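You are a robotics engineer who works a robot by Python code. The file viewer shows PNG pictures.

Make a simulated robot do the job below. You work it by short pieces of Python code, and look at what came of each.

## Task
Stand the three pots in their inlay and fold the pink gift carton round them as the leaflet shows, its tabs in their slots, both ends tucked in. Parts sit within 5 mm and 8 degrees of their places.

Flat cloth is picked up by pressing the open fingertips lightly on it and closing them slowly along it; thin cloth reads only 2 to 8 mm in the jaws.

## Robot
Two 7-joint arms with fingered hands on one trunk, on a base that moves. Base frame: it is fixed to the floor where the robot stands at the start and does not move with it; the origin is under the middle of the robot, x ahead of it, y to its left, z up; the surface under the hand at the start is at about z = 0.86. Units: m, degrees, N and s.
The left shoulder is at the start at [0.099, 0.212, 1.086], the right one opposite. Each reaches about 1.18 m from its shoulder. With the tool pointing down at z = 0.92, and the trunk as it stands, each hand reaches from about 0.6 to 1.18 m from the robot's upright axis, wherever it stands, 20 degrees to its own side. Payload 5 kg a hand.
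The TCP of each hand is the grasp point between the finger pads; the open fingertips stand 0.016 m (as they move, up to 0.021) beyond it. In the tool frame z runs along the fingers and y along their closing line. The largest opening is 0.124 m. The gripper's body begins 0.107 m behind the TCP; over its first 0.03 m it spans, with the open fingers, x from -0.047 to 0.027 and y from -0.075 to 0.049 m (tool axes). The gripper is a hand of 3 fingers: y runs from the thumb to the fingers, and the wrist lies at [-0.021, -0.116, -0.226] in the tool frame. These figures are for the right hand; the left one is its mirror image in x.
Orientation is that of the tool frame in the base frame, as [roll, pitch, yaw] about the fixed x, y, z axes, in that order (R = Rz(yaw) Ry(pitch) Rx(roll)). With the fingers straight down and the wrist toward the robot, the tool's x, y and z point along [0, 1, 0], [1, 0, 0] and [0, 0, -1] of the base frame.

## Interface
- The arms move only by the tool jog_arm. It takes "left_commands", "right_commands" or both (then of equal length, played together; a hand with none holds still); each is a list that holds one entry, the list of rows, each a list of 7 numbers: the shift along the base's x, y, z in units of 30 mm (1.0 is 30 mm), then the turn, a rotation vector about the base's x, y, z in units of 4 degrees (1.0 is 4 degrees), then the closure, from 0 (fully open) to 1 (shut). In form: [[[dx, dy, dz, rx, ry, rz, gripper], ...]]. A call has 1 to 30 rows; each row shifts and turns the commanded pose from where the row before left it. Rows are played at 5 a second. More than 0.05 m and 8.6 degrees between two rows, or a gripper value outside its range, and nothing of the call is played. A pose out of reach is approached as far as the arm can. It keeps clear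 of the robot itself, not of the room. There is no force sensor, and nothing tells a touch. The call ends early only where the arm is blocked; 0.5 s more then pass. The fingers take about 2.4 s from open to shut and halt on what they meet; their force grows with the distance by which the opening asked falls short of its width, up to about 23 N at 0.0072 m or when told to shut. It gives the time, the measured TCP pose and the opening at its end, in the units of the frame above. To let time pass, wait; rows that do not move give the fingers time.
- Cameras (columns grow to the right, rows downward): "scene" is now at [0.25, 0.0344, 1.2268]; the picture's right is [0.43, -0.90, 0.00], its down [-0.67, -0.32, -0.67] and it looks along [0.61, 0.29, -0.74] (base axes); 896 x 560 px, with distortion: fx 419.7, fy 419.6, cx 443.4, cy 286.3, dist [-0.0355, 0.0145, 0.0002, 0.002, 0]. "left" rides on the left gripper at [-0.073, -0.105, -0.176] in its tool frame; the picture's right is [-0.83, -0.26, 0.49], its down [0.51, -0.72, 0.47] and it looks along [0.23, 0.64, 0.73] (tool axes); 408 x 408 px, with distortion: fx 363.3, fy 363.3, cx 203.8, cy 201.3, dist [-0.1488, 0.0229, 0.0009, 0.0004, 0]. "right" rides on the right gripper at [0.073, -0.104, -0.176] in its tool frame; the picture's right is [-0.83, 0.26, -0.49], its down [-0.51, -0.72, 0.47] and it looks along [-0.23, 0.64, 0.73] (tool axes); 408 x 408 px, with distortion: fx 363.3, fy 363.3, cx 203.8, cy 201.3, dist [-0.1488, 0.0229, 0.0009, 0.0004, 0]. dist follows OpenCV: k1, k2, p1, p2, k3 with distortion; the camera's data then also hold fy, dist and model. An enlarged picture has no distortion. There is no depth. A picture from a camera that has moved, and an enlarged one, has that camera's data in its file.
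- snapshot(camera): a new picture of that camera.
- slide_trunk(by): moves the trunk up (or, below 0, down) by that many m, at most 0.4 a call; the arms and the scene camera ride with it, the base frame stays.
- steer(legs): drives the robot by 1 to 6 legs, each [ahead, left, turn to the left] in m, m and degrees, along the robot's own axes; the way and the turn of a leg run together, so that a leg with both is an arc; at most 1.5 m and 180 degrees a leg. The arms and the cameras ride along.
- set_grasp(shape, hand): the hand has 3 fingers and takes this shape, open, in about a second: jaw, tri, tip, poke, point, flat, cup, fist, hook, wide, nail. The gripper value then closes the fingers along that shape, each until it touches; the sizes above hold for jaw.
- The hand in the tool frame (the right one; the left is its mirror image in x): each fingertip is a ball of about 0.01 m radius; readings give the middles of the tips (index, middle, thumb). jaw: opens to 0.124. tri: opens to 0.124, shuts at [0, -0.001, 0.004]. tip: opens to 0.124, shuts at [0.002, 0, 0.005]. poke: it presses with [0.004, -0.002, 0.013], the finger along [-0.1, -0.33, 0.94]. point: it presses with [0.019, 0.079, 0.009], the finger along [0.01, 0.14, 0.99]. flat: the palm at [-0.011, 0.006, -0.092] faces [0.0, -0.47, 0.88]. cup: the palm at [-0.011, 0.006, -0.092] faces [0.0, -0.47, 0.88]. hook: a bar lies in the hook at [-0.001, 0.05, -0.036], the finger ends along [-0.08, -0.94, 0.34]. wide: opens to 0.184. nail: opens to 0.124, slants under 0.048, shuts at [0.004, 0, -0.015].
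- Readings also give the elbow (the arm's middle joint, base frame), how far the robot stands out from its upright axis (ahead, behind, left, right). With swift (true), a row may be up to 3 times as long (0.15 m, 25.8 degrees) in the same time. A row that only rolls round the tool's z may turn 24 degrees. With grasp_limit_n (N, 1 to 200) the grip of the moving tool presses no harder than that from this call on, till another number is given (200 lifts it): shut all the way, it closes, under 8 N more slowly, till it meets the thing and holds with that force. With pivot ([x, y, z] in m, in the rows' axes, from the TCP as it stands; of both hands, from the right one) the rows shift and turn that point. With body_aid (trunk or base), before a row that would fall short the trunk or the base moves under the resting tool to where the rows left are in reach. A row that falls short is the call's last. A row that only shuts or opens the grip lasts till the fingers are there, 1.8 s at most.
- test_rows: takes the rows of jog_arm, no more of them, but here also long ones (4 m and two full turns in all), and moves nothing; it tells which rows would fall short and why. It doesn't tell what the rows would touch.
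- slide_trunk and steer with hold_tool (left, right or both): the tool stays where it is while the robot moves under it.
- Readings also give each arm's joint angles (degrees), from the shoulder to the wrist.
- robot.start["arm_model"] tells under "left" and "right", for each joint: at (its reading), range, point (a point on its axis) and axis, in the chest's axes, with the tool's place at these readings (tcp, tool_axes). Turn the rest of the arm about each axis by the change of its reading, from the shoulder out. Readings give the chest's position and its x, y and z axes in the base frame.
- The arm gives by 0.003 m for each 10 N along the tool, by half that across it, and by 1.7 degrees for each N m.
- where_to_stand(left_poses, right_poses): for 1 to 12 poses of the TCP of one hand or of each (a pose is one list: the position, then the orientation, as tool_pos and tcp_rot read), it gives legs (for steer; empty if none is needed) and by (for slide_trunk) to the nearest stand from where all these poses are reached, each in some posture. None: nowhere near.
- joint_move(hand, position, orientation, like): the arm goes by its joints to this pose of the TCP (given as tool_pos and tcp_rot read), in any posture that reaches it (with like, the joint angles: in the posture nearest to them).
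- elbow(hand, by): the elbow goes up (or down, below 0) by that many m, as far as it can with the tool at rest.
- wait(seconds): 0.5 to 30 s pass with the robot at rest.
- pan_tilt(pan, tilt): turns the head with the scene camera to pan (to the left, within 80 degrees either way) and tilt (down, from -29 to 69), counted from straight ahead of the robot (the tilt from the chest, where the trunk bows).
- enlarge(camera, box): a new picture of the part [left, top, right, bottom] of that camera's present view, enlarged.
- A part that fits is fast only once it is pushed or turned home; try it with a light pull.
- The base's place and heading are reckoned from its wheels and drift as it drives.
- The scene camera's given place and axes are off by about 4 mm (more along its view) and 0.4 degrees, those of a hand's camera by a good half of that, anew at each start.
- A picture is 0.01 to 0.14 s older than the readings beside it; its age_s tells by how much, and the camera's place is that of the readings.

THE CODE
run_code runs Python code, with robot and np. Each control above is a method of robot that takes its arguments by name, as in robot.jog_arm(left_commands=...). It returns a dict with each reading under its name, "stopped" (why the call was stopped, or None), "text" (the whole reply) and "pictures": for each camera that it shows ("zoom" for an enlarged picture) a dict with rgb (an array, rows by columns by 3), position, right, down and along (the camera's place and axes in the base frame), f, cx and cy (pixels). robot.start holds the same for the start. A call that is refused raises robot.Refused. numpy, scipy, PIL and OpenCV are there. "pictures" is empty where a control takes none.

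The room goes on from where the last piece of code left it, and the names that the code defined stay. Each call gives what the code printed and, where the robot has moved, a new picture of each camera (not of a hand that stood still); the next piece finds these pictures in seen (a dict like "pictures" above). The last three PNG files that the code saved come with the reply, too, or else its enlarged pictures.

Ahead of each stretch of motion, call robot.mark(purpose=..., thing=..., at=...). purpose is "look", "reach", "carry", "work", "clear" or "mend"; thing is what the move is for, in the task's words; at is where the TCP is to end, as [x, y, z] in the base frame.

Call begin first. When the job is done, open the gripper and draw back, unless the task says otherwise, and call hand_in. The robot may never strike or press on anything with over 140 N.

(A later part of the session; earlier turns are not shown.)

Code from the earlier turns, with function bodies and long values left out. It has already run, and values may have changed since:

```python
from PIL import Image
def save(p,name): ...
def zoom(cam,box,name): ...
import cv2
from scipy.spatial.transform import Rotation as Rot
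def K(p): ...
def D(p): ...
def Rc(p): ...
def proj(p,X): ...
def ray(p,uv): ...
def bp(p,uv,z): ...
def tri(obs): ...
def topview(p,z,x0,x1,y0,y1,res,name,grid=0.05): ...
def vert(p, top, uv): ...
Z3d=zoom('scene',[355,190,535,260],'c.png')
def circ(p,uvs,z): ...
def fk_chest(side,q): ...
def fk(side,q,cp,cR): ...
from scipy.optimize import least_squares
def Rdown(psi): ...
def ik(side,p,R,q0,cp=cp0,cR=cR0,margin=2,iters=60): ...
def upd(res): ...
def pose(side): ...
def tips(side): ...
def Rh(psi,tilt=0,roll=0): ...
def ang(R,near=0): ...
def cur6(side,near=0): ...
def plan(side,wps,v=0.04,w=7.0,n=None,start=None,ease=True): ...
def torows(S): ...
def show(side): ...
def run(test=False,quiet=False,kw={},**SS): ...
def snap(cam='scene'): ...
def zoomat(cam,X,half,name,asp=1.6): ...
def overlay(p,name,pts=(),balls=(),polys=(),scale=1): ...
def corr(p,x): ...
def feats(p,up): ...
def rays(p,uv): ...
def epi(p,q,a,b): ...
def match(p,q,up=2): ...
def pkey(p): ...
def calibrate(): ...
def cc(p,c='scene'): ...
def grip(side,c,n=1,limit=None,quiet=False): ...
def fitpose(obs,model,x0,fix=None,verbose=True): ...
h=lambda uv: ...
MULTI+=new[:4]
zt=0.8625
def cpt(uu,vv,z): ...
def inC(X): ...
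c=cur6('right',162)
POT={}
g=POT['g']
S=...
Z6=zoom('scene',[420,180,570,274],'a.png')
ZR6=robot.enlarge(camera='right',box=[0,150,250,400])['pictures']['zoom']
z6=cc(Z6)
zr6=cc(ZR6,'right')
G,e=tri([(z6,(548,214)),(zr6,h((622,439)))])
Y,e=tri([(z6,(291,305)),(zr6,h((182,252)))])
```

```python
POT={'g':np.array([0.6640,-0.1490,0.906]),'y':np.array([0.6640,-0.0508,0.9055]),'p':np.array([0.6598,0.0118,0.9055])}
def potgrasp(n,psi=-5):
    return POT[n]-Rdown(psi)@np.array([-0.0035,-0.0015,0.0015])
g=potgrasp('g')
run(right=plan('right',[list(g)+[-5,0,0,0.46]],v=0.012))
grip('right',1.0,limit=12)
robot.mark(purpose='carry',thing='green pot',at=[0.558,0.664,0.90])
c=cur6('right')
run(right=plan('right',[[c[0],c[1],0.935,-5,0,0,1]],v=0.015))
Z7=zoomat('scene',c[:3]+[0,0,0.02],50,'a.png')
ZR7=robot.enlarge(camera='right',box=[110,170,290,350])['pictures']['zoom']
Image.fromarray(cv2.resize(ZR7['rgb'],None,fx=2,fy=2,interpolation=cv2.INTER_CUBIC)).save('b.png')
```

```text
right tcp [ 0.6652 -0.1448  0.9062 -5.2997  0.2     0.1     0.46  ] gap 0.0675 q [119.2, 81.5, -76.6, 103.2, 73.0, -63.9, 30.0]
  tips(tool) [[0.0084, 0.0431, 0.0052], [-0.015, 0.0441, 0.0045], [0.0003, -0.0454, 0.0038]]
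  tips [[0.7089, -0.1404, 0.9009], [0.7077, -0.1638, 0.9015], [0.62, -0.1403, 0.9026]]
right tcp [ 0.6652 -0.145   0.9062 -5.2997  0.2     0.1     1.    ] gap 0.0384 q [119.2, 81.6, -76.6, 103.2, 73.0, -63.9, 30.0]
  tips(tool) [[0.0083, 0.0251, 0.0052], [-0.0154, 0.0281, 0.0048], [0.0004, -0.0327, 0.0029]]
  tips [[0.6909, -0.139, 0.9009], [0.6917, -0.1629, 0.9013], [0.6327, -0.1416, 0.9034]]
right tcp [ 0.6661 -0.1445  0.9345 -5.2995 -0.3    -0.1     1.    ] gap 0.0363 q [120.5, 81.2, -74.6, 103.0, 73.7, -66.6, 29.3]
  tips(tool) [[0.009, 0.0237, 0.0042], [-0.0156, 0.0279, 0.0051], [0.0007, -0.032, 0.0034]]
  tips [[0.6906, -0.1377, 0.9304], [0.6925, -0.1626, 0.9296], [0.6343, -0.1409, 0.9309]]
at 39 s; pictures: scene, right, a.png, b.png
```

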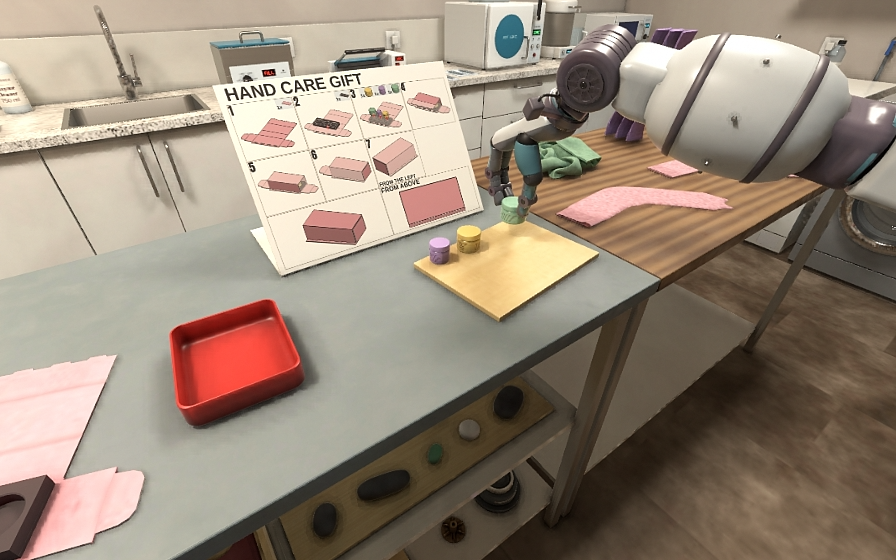

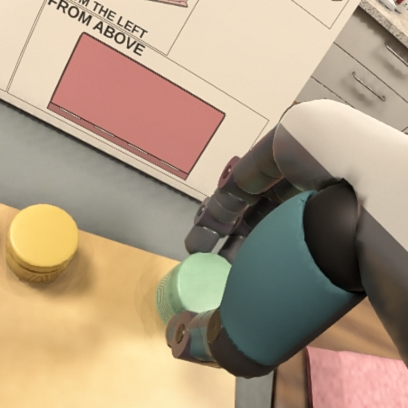

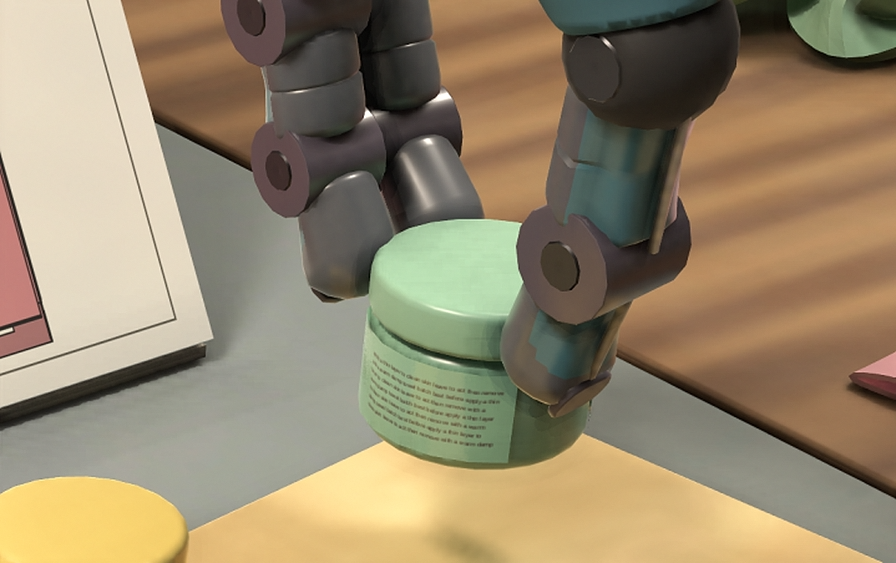

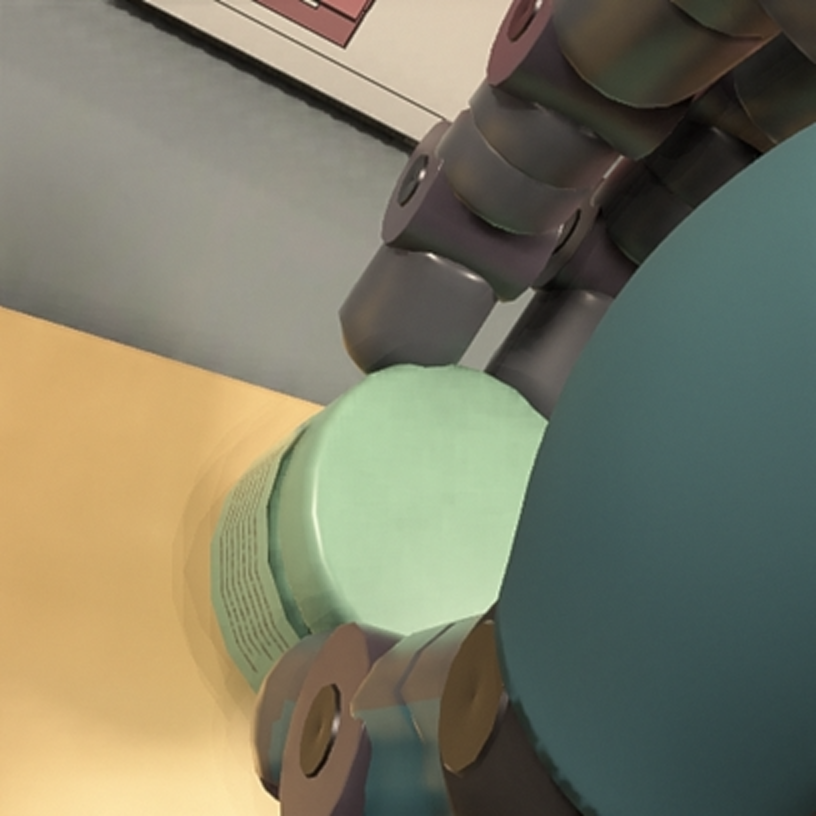

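```python
res=upd(robot.pan_tilt(pan=25,tilt=42))
Z8=zoomat('scene',cpt(48,0,0.87),75,'a.png')
```

```text
at 41 s; pictures: scene, a.png
```

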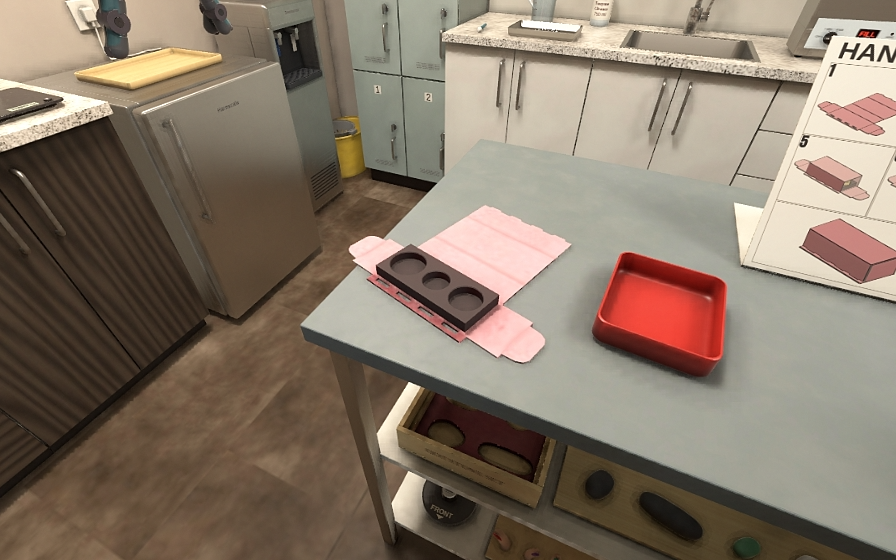

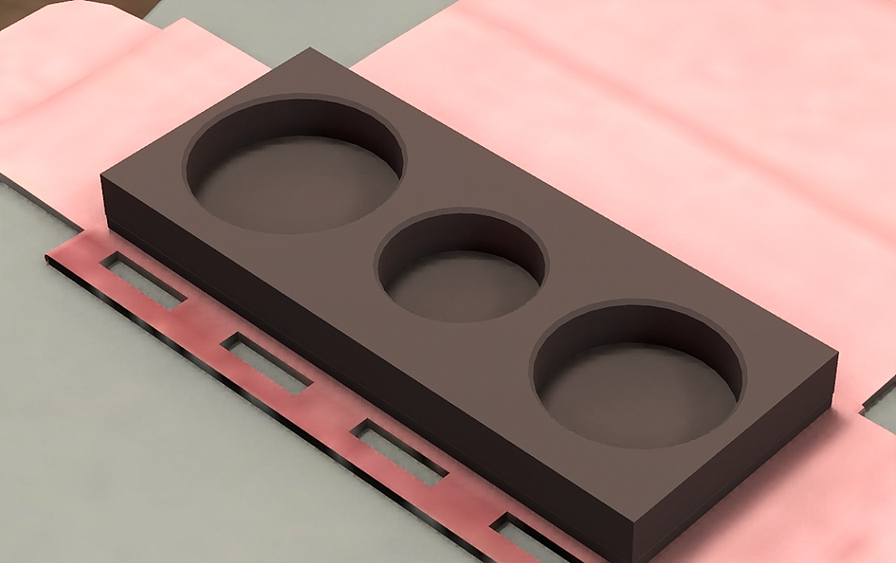

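```python
z8=cc(Z8); zI=zt+0.0155
for uv in [(101,175),(310,46),(839,352),(634,522)]: print(inC(bp(z8,uv,zI)))
print('lipL',inC(bp(z8,(45,255),zt)),'h1R',inC(bp(z8,(863,404),zt)))
HOLE={}
for n,uvs in dict(g=[(181,168),(300,93),(408,160),(290,234)],p=[(373,265),(462,207),(550,262),(460,323)],y=[(528,372),(637,298),(748,375),(640,449)]).items():
    cxy,d,e=circ(z8,uvs,zI); HOLE[n]=np.r_[cxy,zI]; print(n,cxy,d,e,inC(HOLE[n]))
def cyl_pts(c,ax,r,hgt,n=48):
    ax=np.array(ax,float)/np.linalg.norm(ax); e1=np.cross(ax,[0,1,0]); e1/=np.linalg.norm(e1); e2=np.cross(ax,e1)
    t=np.linspace(0,2*np.pi,n,endpoint=False); return np.array(c)+hgt*ax+r*(np.outer(np.cos(t),e1)+np.outer(np.sin(t),e2))
def fitcyl(obs,c0,r,H=0.0365,rnd=0.0006):
    """obs: (pic, kind, uv); kind top/bot (rim) or side (silhouette). c0 = bottom centre"""
    def f(x):
        c=x[:3]; ax=np.array([x[3],x[4],1.]); ax/=np.linalg.norm(ax); out=[]
        for p,k,uv in obs:
            d=ray(p,uv); o_=p['position']
            if k=='side':
                n=np.cross(d,ax); n/=np.linalg.norm(n); out.append(abs((c-o_)@n)-r)
            else:
                cc_=c+ax*(H-rnd if k=='top' else rnd*2); X=o_+d*((cc_-o_)@ax)/(d@ax); out.append((np.linalg.norm(X-cc_)-(r-(rnd if k=='top' else 2*rnd)))*0.7)
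        return np.r_[np.array(out)*1000,(x[:3]-c0)*1000*0.08]
    s=least_squares(f,np.r_[c0,0,0],x_scale=[.001]*3+[.02]*2); print('bottom',s.x[:3],'tilt deg',np.degrees(s.x[3:]),'res',np.abs(s.fun[:-3]).max().round(2)); return s.x
z7=cc(Z7); zr7=cc(ZR7,'right'); p,R=pose('right')
xg=fitcyl([(z7,'top',(450,219)),(z7,'top',(400,232)),(z7,'top',(500,222)),(z7,'side',(370,290)),(z7,'side',(360,400)),(z7,'side',(590,415)),(z7,'bot',(480,469)),(z7,'bot',(410,455)),(z7,'bot',(550,459)),
 (zr7,'top',h((430,364))),(zr7,'top',h((500,381))),(zr7,'top',h((545,420))),(zr7,'top',h((365,377))),(zr7,'bot',h((211,560))),(zr7,'bot',h((235,665))),(zr7,'side',h((262,462)))],p+[-0.003,-0.005,-0.036],0.023)
print('in hand',R.T@(xg[:3]-p))
```

```text
[ 16.   79.6 878. ]
[ 82.3  80.  878. ]
[ 81.3 -78.5 878. ]
[ 15.4 -78.1 878. ]
lipL [ -0.1  82.8 862.5] h1R [ 86.  -83.1 862.5]
g [0.5597 0.6618] 0.05130145696278816 8.927265429261103e-05 [ 49.   50.9 878. ]
p [0.5441 0.612 ] 0.03833305743196646 2.7238635959971058e-05 [ 48.7  -1.2 878. ]
y [0.5293 0.5643] 0.04539266167965442 3.724156065054718e-05 [ 48.6 -51.2 878. ]
bottom [ 0.6633 -0.1509  0.8973] tilt deg [ 2.2797 -1.3995] res 0.6
in hand [-0.0062 -0.0021  0.0371]
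at 41 s; pictures: none, as the robot has not moved
```

```python
def level(x,p,R,psi):
    ax=np.array([x[3],x[4],1.]); ax/=np.linalg.norm(ax); w=np.cross(ax,[0,0,1]); Rn=Rot.from_rotvec(w).as_matrix()@R
    a=ang(Rn,psi); a[0]=psi; return a,R.T@(x[:3]-p)
a,bh=level(xg,p,R,-5); print(a,bh)
t=HOLE['g']+[0,0,0.008]-Rh(*a)@bh; print(t)
S=plan('right',[[0.65,-0.10,0.975,-5,0,0,1],[0.60,0.25,0.985,-5,-1,0,1],[t[0]+0.003,t[1]-0.05,0.965,*a,1],[*t,*a,1,0.5]])
run(test=True,right=S)
robot.mark(purpose='carry',thing='green pot',at=[t[0],t[1],0.903])
run(right=S)
Z9=zoomat('scene',HOLE['g']+[0,0,0.015],50,'a.png')
ZR9=robot.enlarge(camera='right',box=[100,170,300,370])['pictures']['zoom']
Image.fromarray(cv2.resize(ZR9['rgb'],None,fx=2,fy=2,interpolation=cv2.INTER_CUBIC)).save('b.png')
```

```text
[-5.     -2.6964 -1.2826] [-0.0062 -0.0021  0.0371]
[0.5607 0.6688 0.923 ]
25 rows: every row is in reach
right fingertips at the last pose, as now bent (base frame): [[0.586, 0.675, 0.92], [0.588, 0.65, 0.921], [0.529, 0.67, 0.919]]
right tcp [ 0.5611  0.6689  0.9237 -4.7481 -2.6995 -1.1012  1.    ] gap 0.0364 q [135.3, -0.4, -91.1, 102.2, 60.8, -99.2, 104.6]
  tips(tool) [[0.0074, 0.0238, 0.0049], [-0.0149, 0.0286, 0.0054], [0.001, -0.0308, 0.0033]]
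  tips [[0.5856, 0.6742, 0.9198], [0.5886, 0.6516, 0.9199], [0.5307, 0.6724, 0.9189]]
at 46 s; pictures: scene, right, a.png, b.png
```

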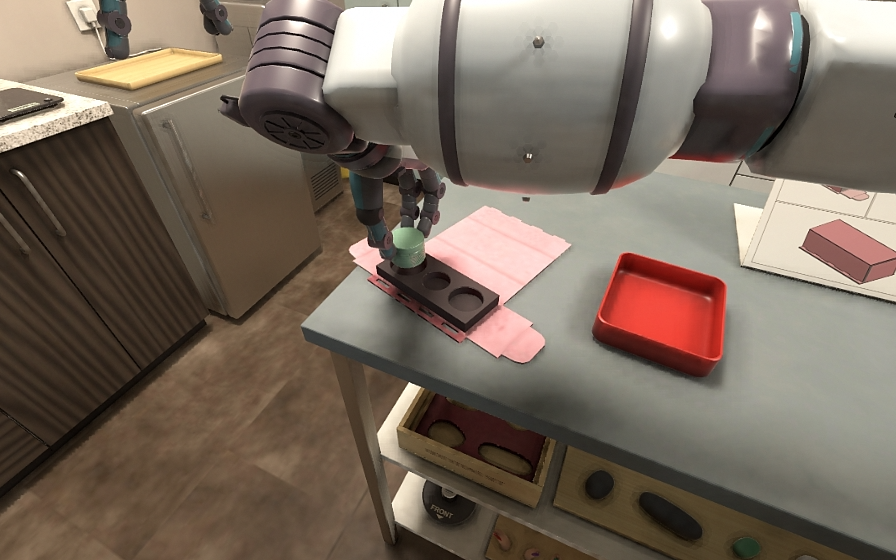

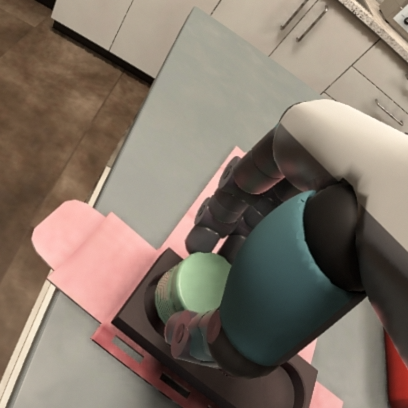

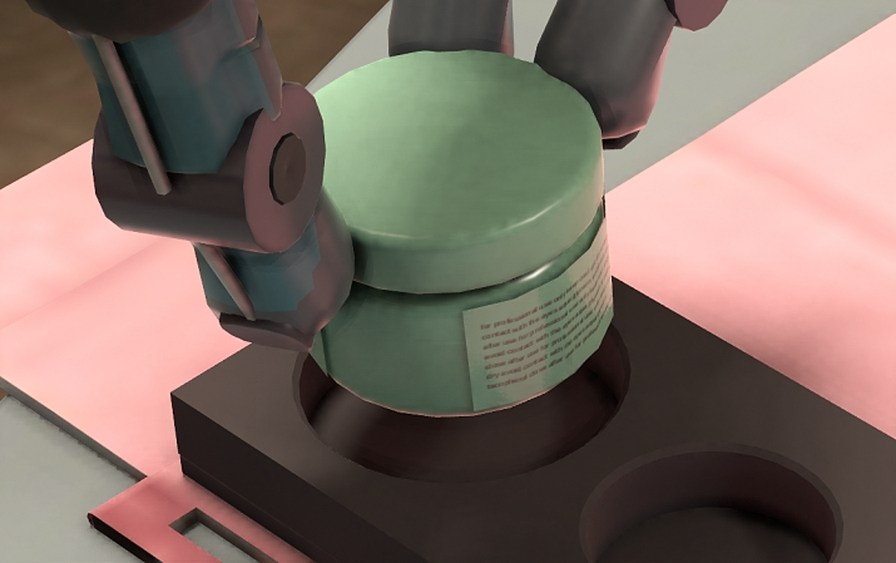

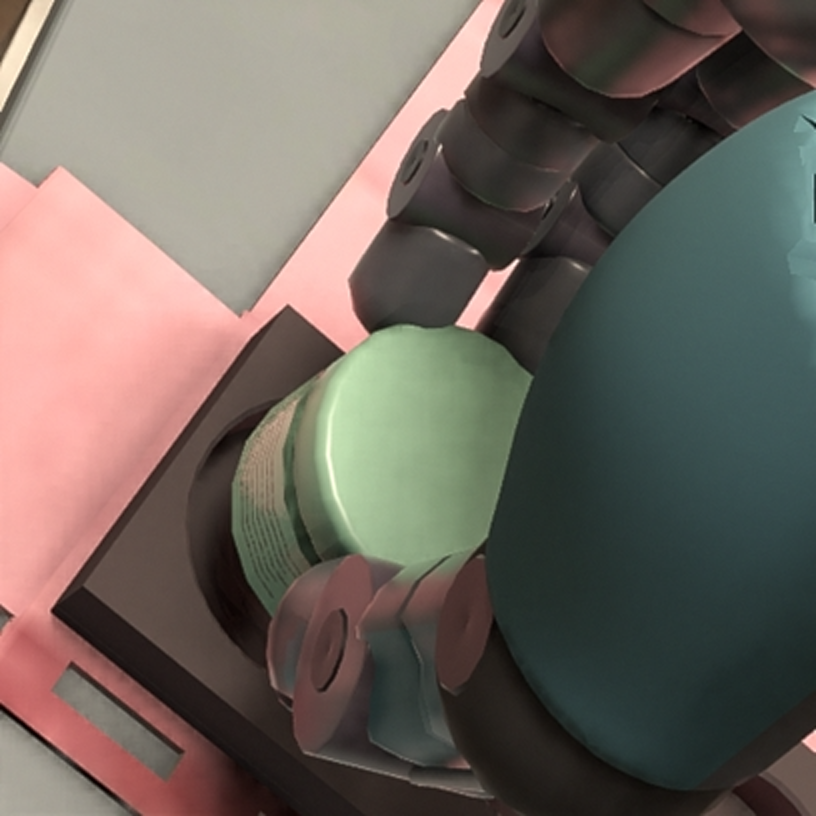

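```python
z9=cc(Z9); zr9=cc(ZR9,'right'); p,R=pose('right')
print('corner',tri([(z9,(171,392)),(zr9,h((82,584)))]), tri([(z9,(196,508)),(zr9,h((72,661)))]))
MULTI+=[[(Z9,'scene',(171,392)),(ZR9,'right',h((82,584)))],[(Z9,'scene',(196,508)),(ZR9,'right',h((72,661)))],[(Z6,'scene',(548,214)),(ZR6,'right',h((622,439)))],[(Z6,'scene',(291,305)),(ZR6,'right',h((182,252)))],[(Z6,'scene',(272,181)),(ZR6,'right',h((620,92)))]]
x=fitcyl([(z9,'top',(460,50)),(z9,'top',(360,67)),(z9,'top',(570,85)),(z9,'side',(605,180)),(z9,'side',(612,300)),(z9,'bot',(460,417)),(z9,'bot',(360,399)),(z9,'bot',(570,380)),
 (zr9,'top',h((440,325))),(zr9,'top',h((500,343))),(zr9,'top',h((530,375))),(zr9,'top',h((380,331))),(zr9,'bot',h((231,500))),(zr9,'bot',h((250,585))),(zr9,'side',h((290,395)))],p+R@bh,0.023)
hs=circ(z9,[(291,385),(460,484),(632,365),(350,460),(580,450)],zI); print(hs,HOLE['g'])
print('offset',x[:3]-HOLE['g'])
```

```text
corner (array([0.5363, 0.6989, 0.8786]), [2.5601442086049803e-05, 2.5601442085953553e-05]) (array([0.5302, 0.6925, 0.8628]), [0.00012109804985859101, 0.00012109804985860848])
bottom [0.5582 0.661  0.887 ] tilt deg [-0.7634  1.1823] res 0.59
(array([0.5597, 0.6618]), np.float64(0.05165956629925394), np.float64(0.00021319910261505606)) [0.5597 0.6618 0.878 ]
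offset [-0.0015 -0.0008  0.009 ]
at 46 s; pictures: none, as the robot has not moved
```

```python
c=cur6('right'); t=c[:3]+[0.0014,0.0007,0]
run(right=plan('right',[[t[0],t[1],t[2]-0.006,*c[3:6],1],[t[0],t[1],t[2]-0.0215,*c[3:6],1]],v=0.006))
Z9=zoomat('scene',HOLE['g']+[0,0,0.005],50,'a.png')
```

```text
right tcp [ 0.5622  0.6678  0.9038 -4.7481 -2.6995 -1.1012  1.    ] gap 0.0366 q [134.2, -0.4, -92.5, 102.4, 59.5, -98.3, 105.4]
  tips(tool) [[0.0074, 0.0238, 0.0049], [-0.0145, 0.0274, 0.0048], [0.001, -0.0308, 0.0033]]
  tips [[0.5867, 0.6731, 0.8999], [0.5885, 0.651, 0.9006], [0.5318, 0.6713, 0.899]]
at 48 s; pictures: scene, right, a.png
```

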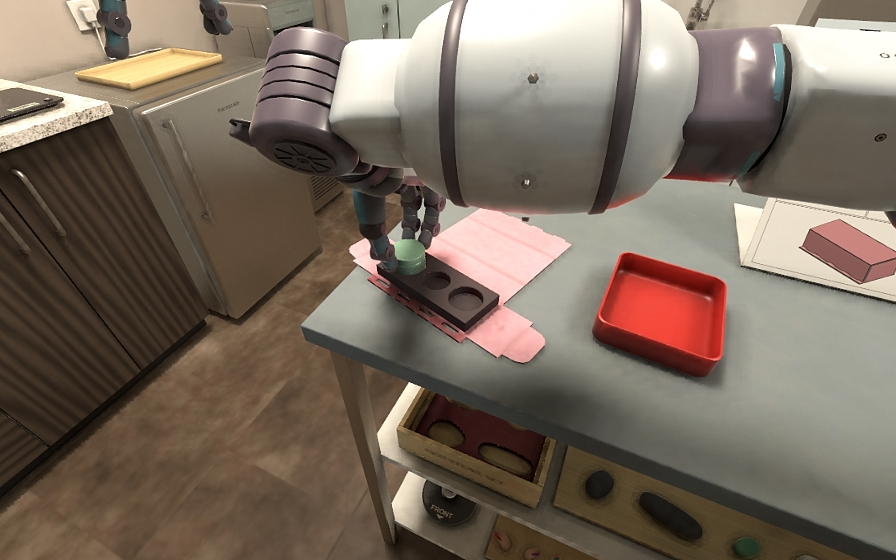

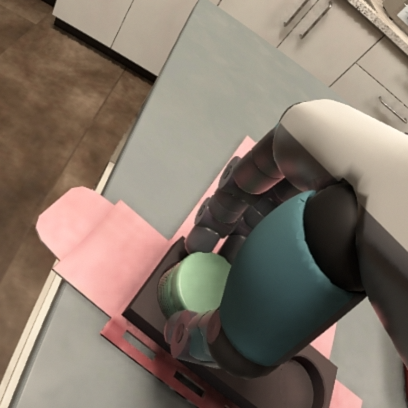

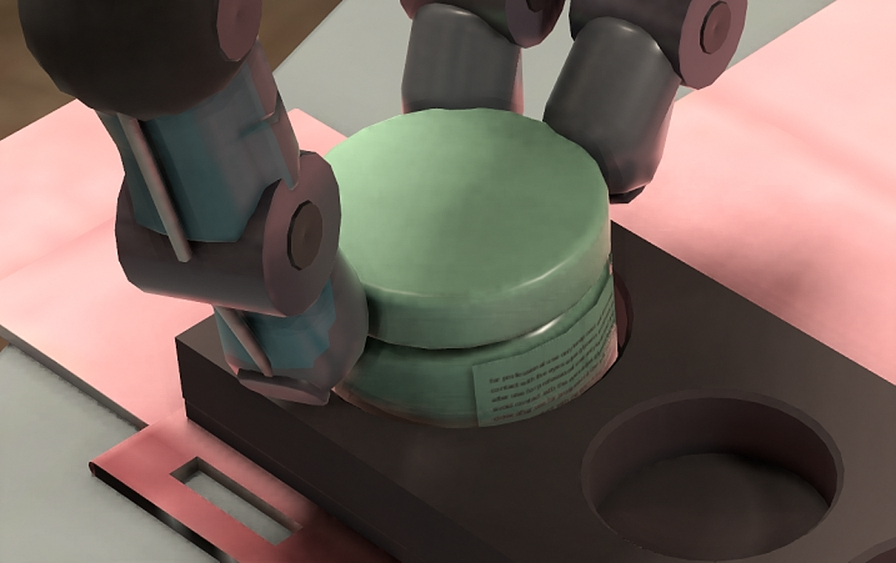

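```python
c=cur6('right')
robot.mark(purpose='clear',thing='green pot',at=[c[0],c[1],0.95])
grip('right',0.5,quiet=True)
g=potgrasp('p'); g[2]=0.903
robot.mark(purpose='reach',thing='purple pot',at=list(g))
S=plan('right',[[c[0],c[1],0.935,*c[3:6],0.5,0.5],[0.57,0.58,0.97,-5,0,0,0.5],[0.63,0.2,0.975,-5,0,0,0.52],[g[0],g[1]+0.015,0.955,-5,0,0,0.53],[g[0],g[1],0.928,-5,0,0,0.53,0.6]])
run(right=S)
Z10=zoomat('scene',HOLE['p']+[0,0,0.005],75,'a.png')
ZR10=robot.enlarge(camera='right',box=[100,170,300,370])['pictures']['zoom']
overlay(cc(ZR10,'right'),'b.png',polys=[cyl_pts(POT['p'],[0,0,1],0.0165,0)],scale=2)
```

```text
right tcp [ 0.6621  0.0152  0.9263 -4.7002  0.1    -0.1     0.53  ] gap 0.0586 q [132.3, 73.1, -88.8, 114.9, 66.9, -70.8, 50.2]
  tips(tool) [[0.0083, 0.039, 0.0047], [-0.016, 0.0384, 0.0046], [0.0, -0.04, 0.0028]]
  tips [[0.7016, 0.0203, 0.9215], [0.6991, -0.0039, 0.9217], [0.6222, 0.0185, 0.9236]]
at 54 s; pictures: scene, right, a.png, b.png
```

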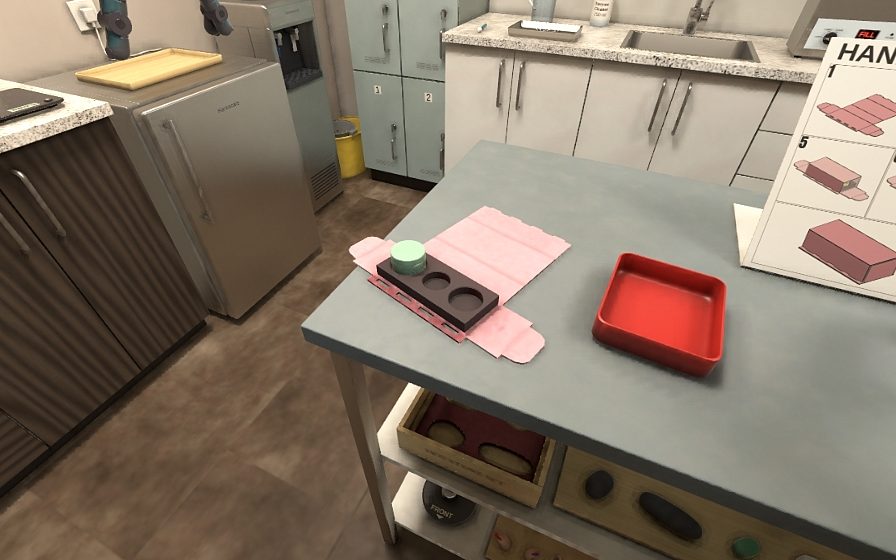

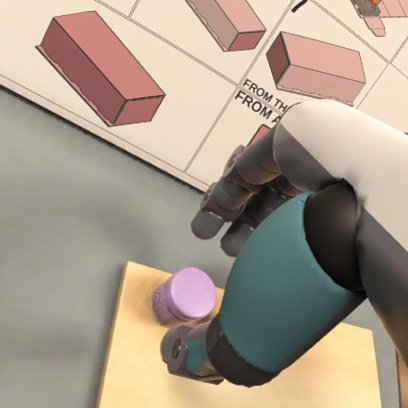

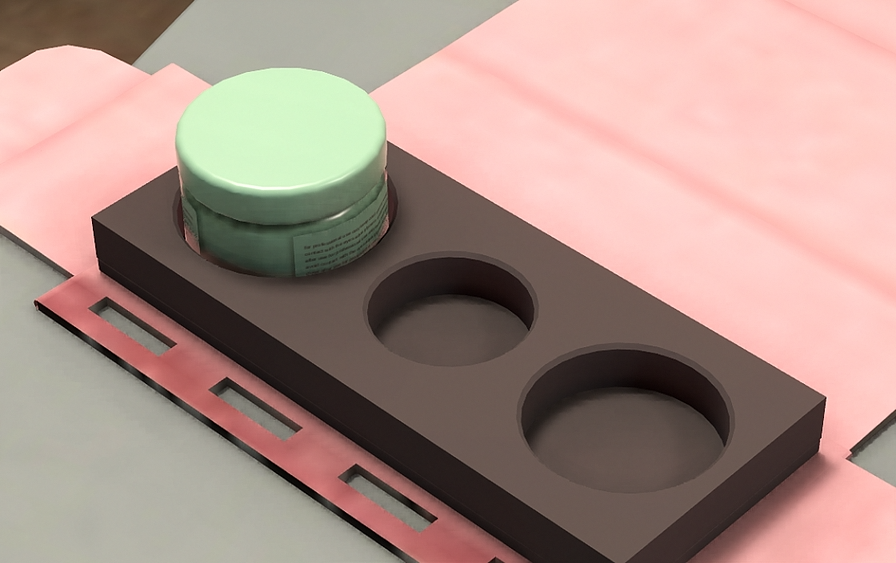

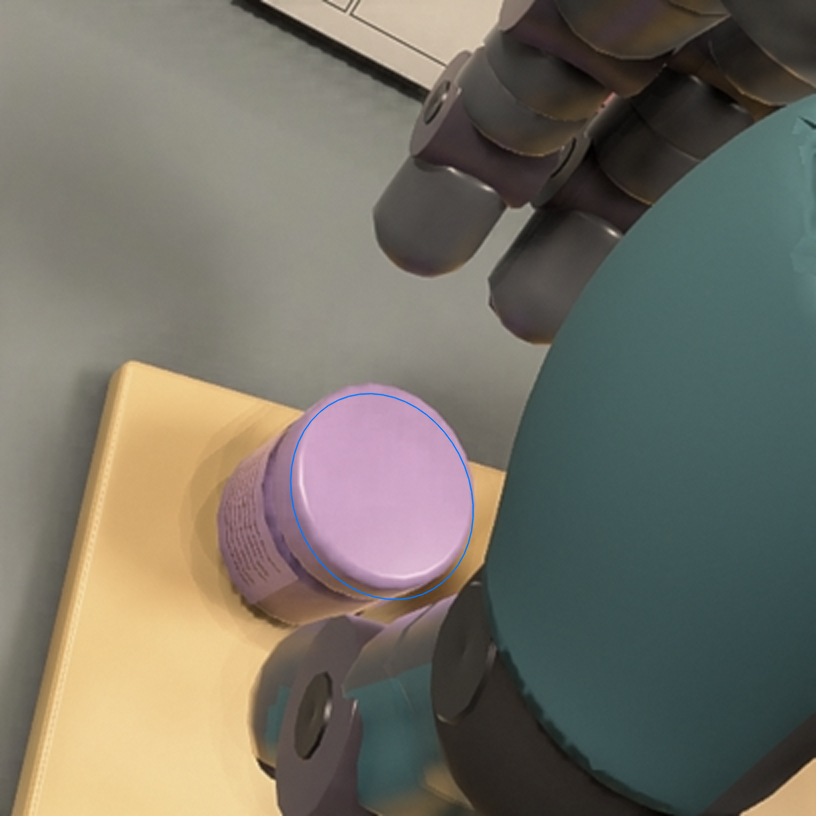

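```python
zr=cc(ZR10,'right'); P=bp(zr,h((383,486)),0.9055); print(P); POT['p']=(P+POT['p']*0.5)/1.5
z10=cc(Z10); print('green top',circ(z10,[(176,135),(283,68),(386,128),(230,78),(345,81)],0.9015),HOLE['g'])
HOLE['p']=np.r_[circ(z10,[(363,308),(450,251),(539,307),(450,367)],zI)[0],zI]; HOLE['y']=np.r_[circ(z10,[(517,415),(625,343),(736,418),(628,493)],zI)[0],zI]; print(HOLE)
g=potgrasp('p')+[0.0005,-0.0005,0]; g[2]=0.9035
run(right=plan('right',[list(g)+[-5,0,0,0.56]],v=0.012),quiet=True)
grip('right',1.0,limit=10)
c=cur6('right')
t=HOLE['p']+[0,0,0.008]-Rh(-5)@np.array([-0.004,-0.002,0.0345])
robot.mark(purpose='carry',thing='purple pot',at=[t[0],t[1],0.900])
S=plan('right',[[c[0],c[1],0.93,-5,0,0,1,0.5],[0.645,0.08,0.97,-5,0,0,1],[0.59,0.33,0.975,-5,0,0,1],[t[0]+0.003,t[1]-0.04,0.955,-5,0,0,1],[*t,-5,0,0,1,0.5]])
run(right=S)
Z9=zoomat('scene',HOLE['p']+[0,0,0.015],50,'a.png')
ZR9=robot.enlarge(camera='right',box=[100,170,300,370])['pictures']['zoom']
Image.fromarray(cv2.resize(ZR9['rgb'],None,fx=2,fy=2,interpolation=cv2.INTER_CUBIC)).save('b.png')
```

```text
[0.6608 0.0123 0.9055]
green top (array([0.5581, 0.6604]), np.float64(0.04618356724668673), np.float64(0.00038010234767507645)) [0.5597 0.6618 0.878 ]
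{'g': array([0.5597, 0.6618, 0.878 ]), 'p': array([0.5447, 0.6122, 0.878 ]), 'y': array([0.5297, 0.5645, 0.878 ])}
right tcp [ 0.6622  0.0159  0.9047 -5.2     0.     -0.1     1.    ] gap 0.0241 q [130.3, 73.2, -89.2, 115.3, 64.8, -69.4, 51.8]
  tips(tool) [[0.0091, 0.0184, 0.0048], [-0.0167, 0.0205, 0.0054], [-0.0002, -0.0268, 0.0035]]
  tips [[0.6813, 0.0233, 0.8999], [0.6811, -0.0026, 0.8993], [0.6355, 0.0181, 0.9012]]
right tcp [ 0.5467  0.6168  0.9207 -5.2     0.     -0.1     1.    ] gap 0.0235 q [134.5, 6.2, -90.1, 109.5, 62.8, -99.5, 106.0]
  tips(tool) [[0.0079, 0.017, 0.0046], [-0.0167, 0.0205, 0.0054], [0.0006, -0.0257, 0.0029]]
  tips [[0.5643, 0.6231, 0.9161], [0.5656, 0.5983, 0.9153], [0.5212, 0.6197, 0.9178]]
at 61 s; pictures: scene, right, a.png, b.png
```

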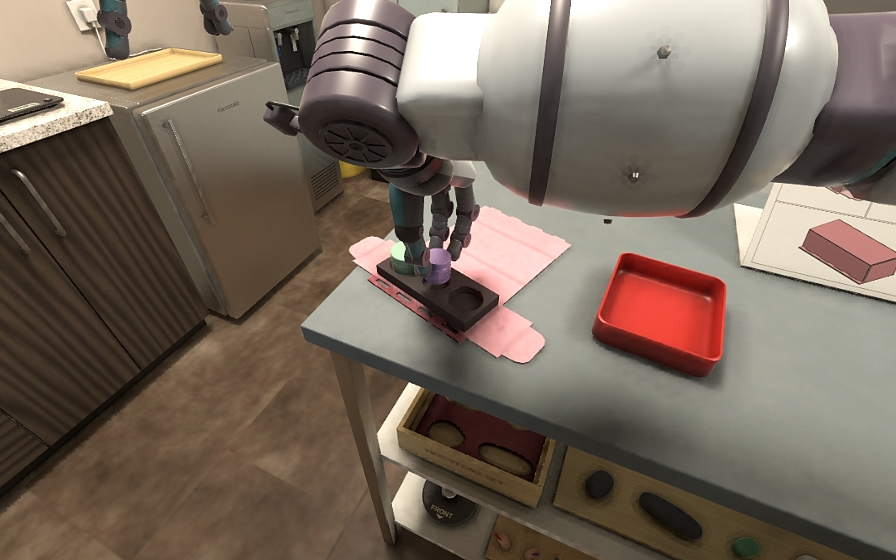

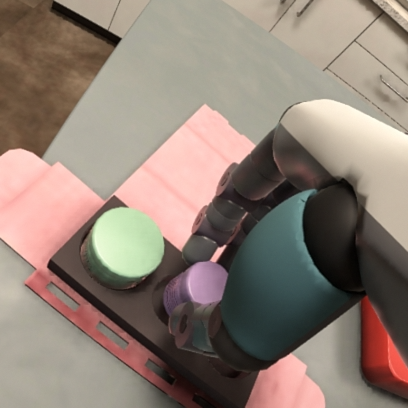

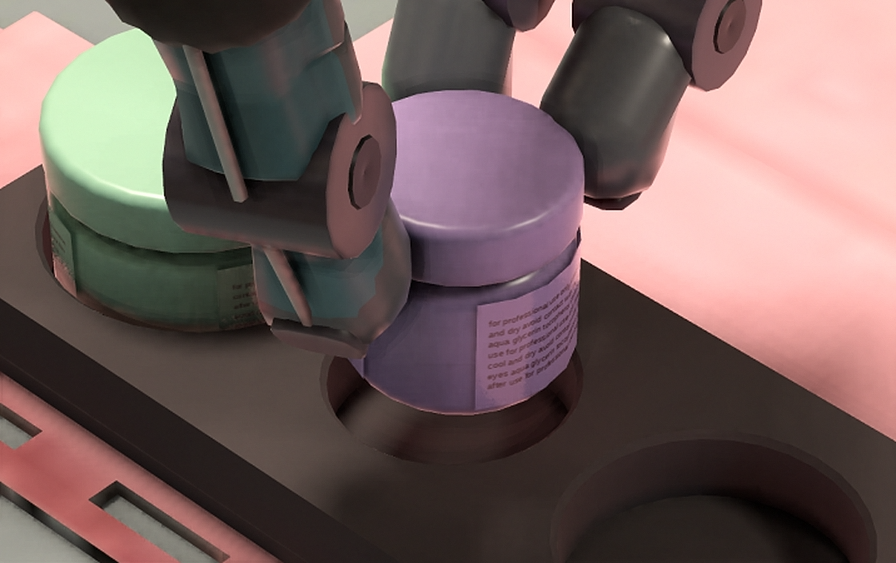

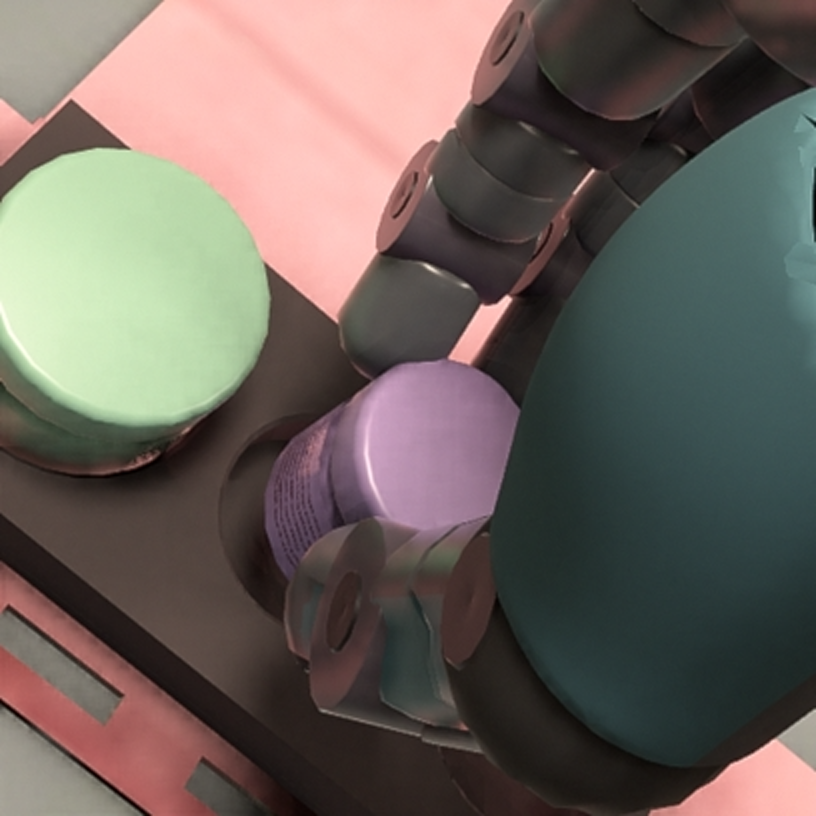

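```python
z9=cc(Z9); zr9=cc(ZR9,'right'); p,R=pose('right')
x=fitcyl([(z9,'top',(470,90)),(z9,'top',(400,100)),(z9,'top',(555,117)),(z9,'side',(584,190)),(z9,'side',(579,320)),(z9,'bot',(465,415)),(z9,'bot',(390,397)),(z9,'bot',(550,387)),
 (zr9,'top',h((435,360))),(zr9,'top',h((490,377))),(zr9,'top',h((520,408))),(zr9,'top',h((390,370))),(zr9,'bot',h((265,510))),(zr9,'bot',h((278,563))),(zr9,'side',h((320,418)))],p+R@np.array([-0.004,-0.002,0.0345]),0.0167)
hs=circ(z9,[(320,375),(450,466),(584,372),(370,447),(545,440)],zI); print(hs,HOLE['p'])
print('offset',x[:3]-HOLE['p'])
```

```text
bottom [0.5449 0.6101 0.8831] tilt deg [0.8578 0.1546] res 0.77
(array([0.5448, 0.6122]), np.float64(0.03841847615369326), np.float64(6.452022640230509e-05)) [0.5447 0.6122 0.878 ]
offset [ 0.0002 -0.0022  0.0051]
at 61 s; pictures: none, as the robot has not moved
```

```python
c=cur6('right'); t=c[:3]+[-0.0002,0.0021,0]
run(right=plan('right',[[t[0],t[1],t[2]-0.002,*c[3:6],1,0.4],[t[0],t[1],t[2]-0.0185,*c[3:6],1]],v=0.006))
Z9=zoomat('scene',HOLE['p']+[0,0,0.005],50,'a.png')
```

```text
right tcp [ 0.5471  0.6191  0.9005 -5.1     0.     -0.1     1.    ] gap 0.0236 q [134.0, 5.8, -91.6, 109.4, 61.9, -98.4, 106.9]
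  tips(tool) [[0.0076, 0.0172, 0.0038], [-0.0159, 0.0189, 0.0052], [0.0006, -0.0257, 0.0029]]
  tips [[0.5649, 0.6251, 0.8967], [0.5645, 0.6016, 0.8953], [0.5216, 0.622, 0.8976]]
at 63 s; pictures: scene, right, a.png
```

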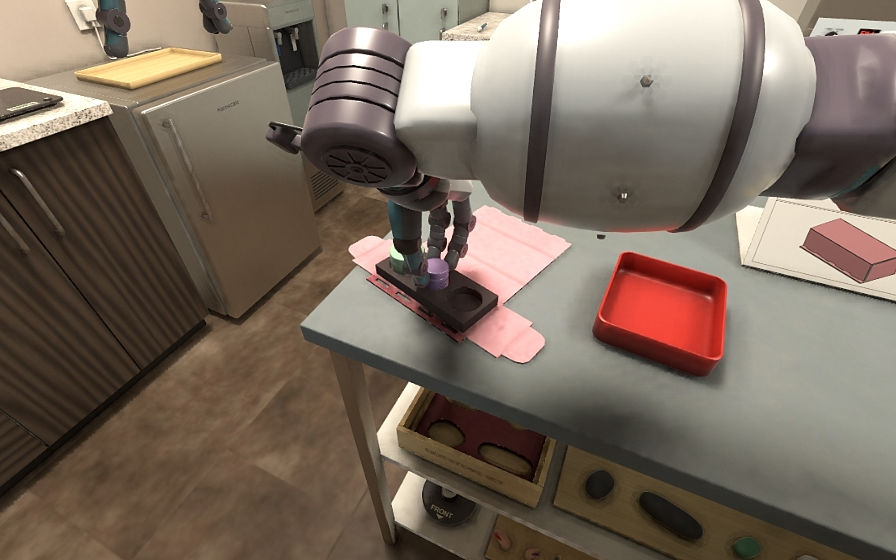

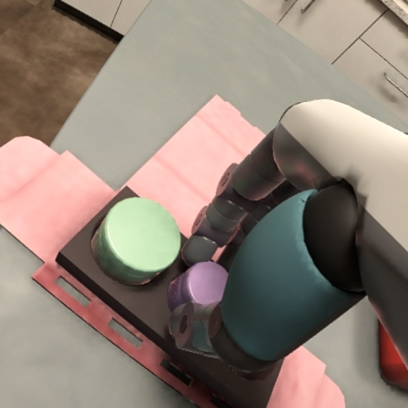

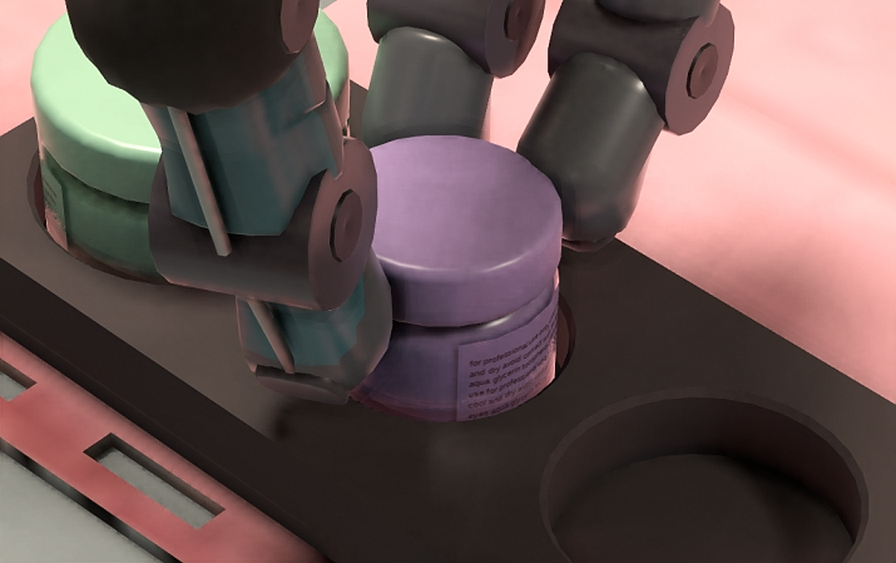

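```python
c=cur6('right')
robot.mark(purpose='clear',thing='purple pot',at=[c[0],c[1],0.95])
grip('right',0.63,quiet=True)
g=potgrasp('y')+[0.0005,0,0]; g[2]=0.9035
robot.mark(purpose='reach',thing='yellow pot',at=list(g))
S=plan('right',[[c[0],c[1],0.935,*c[3:6],0.63,0.5],[0.565,0.53,0.97,-5,0,0,0.58],[0.63,0.15,0.975,-5,0,0,0.5],[g[0],g[1]+0.015,0.955,-5,0,0,0.48],[g[0],g[1],0.928,-5,0,0,0.48,0.6]])
run(right=S)
Z10=zoomat('scene',HOLE['p']+[0,0,0.005],75,'a.png')
ZR10=robot.enlarge(camera='right',box=[100,170,300,370])['pictures']['zoom']
overlay(cc(ZR10,'right'),'b.png',polys=[cyl_pts(POT['y'],[0,0,1],0.0197,0)],scale=2)
```

```text
right tcp [ 0.6658 -0.0485  0.9295 -4.7002  0.1    -0.1     0.48  ] gap 0.063 q [129.3, 76.7, -85.2, 110.4, 69.6, -68.6, 41.8]
  tips(tool) [[0.0079, 0.0408, 0.005], [-0.0159, 0.042, 0.0052], [0.0001, -0.0432, 0.003]]
  tips [[0.7071, -0.044, 0.9244], [0.7063, -0.0678, 0.9243], [0.6227, -0.0449, 0.9266]]
at 70 s; pictures: scene, right, a.png, b.png
```

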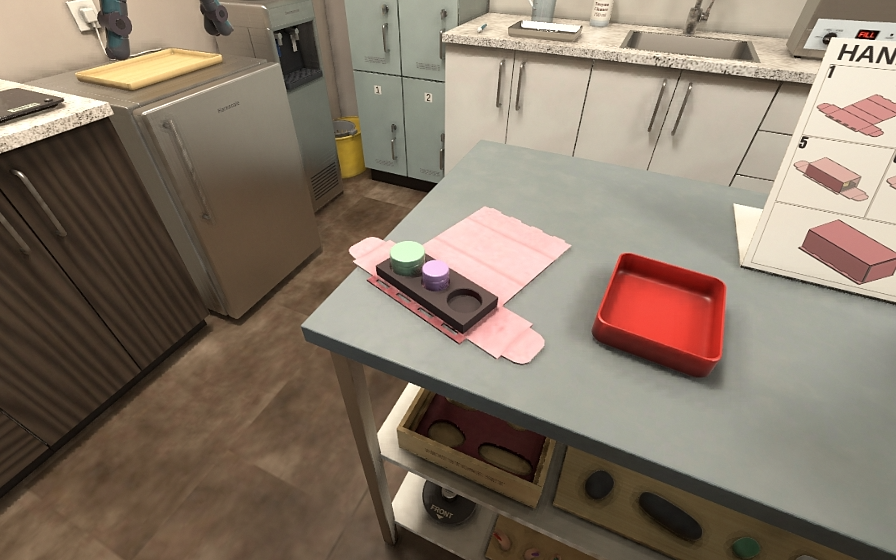

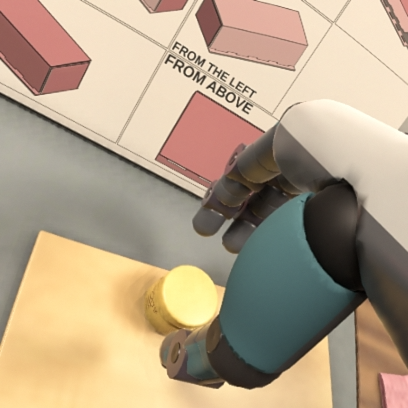

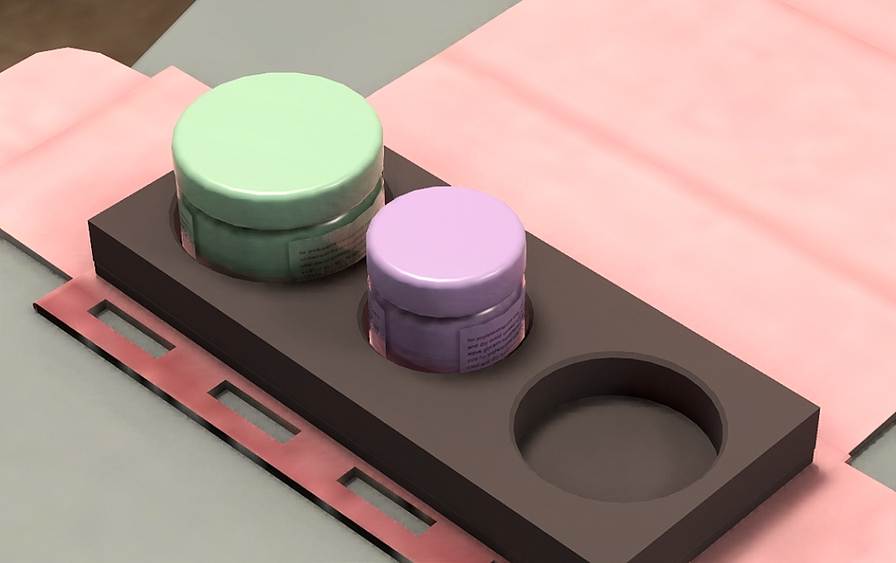

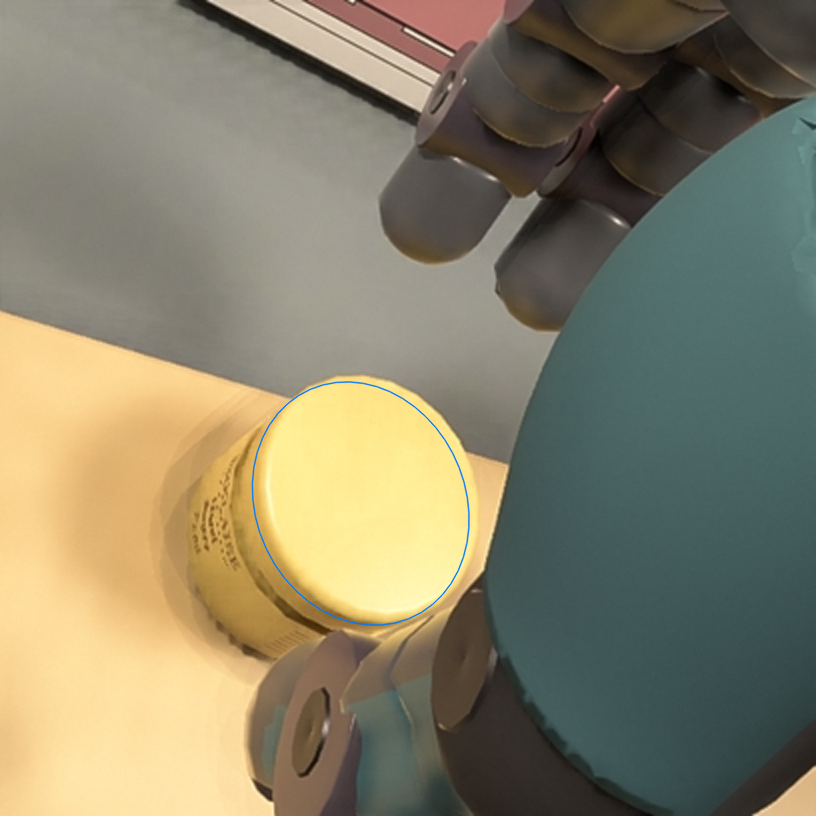

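```python
z10=cc(Z10)
for uv in [(88,219),(820,407)]: print(inC(bp(z10,uv,zI)))
print('lipL',inC(bp(z10,(33,303),zt)),'h1R',inC(bp(z10,(850,453),zt)))
HOLE['y']=np.r_[circ(z10,[(509,425),(617,351),(728,427),(620,502)],zI)[0],zI]; print(HOLE['y'],inC(HOLE['y']))
P=bp(cc(ZR10,'right'),h((368,499)),0.9055); print(P); POT['y']=(P+POT['y']*0.5)/1.5
g=potgrasp('y')+[0.001,-0.001,0]; g[2]=0.9035
run(right=plan('right',[list(g)+[-5,0,0,0.51]],v=0.012),quiet=True)
grip('right',1.0,limit=10)
c=cur6('right')
t=HOLE['y']+[0,0,0.008]-Rh(-5)@np.array([-0.005,-0.002,0.036])
robot.mark(purpose='carry',thing='yellow pot',at=[t[0],t[1],0.901])
S=plan('right',[[c[0],c[1],0.93,-5,0,0,1,0.5],[0.645,0.03,0.97,-5,0,0,1],[0.585,0.30,0.975,-5,0,0,1],[t[0]+0.003,t[1]-0.04,0.955,-5,0,0,1],[*t,-5,0,0,1,0.5]])
run(right=S)
Z9=zoomat('scene',HOLE['y']+[0,0,0.015],55,'a.png')
ZR9=robot.enlarge(camera='right',box=[100,170,300,370])['pictures']['zoom']
Image.fromarray(cv2.resize(ZR9['rgb'],None,fx=2,fy=2,interpolation=cv2.INTER_CUBIC)).save('b.png')
```

```text
[ 16.1  80.9 878. ]
[ 78.2 -78.9 878. ]
lipL [ -0.9  82.8 862.5] h1R [ 85.2 -83.3 862.5]
[0.5268 0.5651 0.878 ] [ 45.9 -51.2 878. ]
[ 0.6641 -0.0515  0.9055]
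right tcp [ 0.6668 -0.0473  0.9022 -5.2007 -0.4     0.1     1.    ] gap 0.0327 q [126.8, 77.2, -85.7, 111.1, 67.1, -66.0, 43.7]
  tips(tool) [[0.0079, 0.0242, 0.0048], [-0.0158, 0.0252, 0.0049], [0.0006, -0.0288, 0.0029]]
  tips [[0.6916, -0.0416, 0.8976], [0.6905, -0.0653, 0.8974], [0.6382, -0.0441, 0.8991]]
right tcp [ 0.5295  0.5693  0.922  -4.7998  0.1     0.1     1.    ] gap 0.0321 q [134.8, 11.7, -89.5, 116.7, 63.5, -100.2, 107.2]
  tips(tool) [[0.0093, 0.023, 0.0055], [-0.0158, 0.0244, 0.0049], [0.0018, -0.0294, 0.003]]
  tips [[0.5532, 0.5767, 0.9165], [0.5525, 0.5515, 0.917], [0.5003, 0.5736, 0.9191]]
at 78 s; pictures: scene, right, a.png, b.png
```

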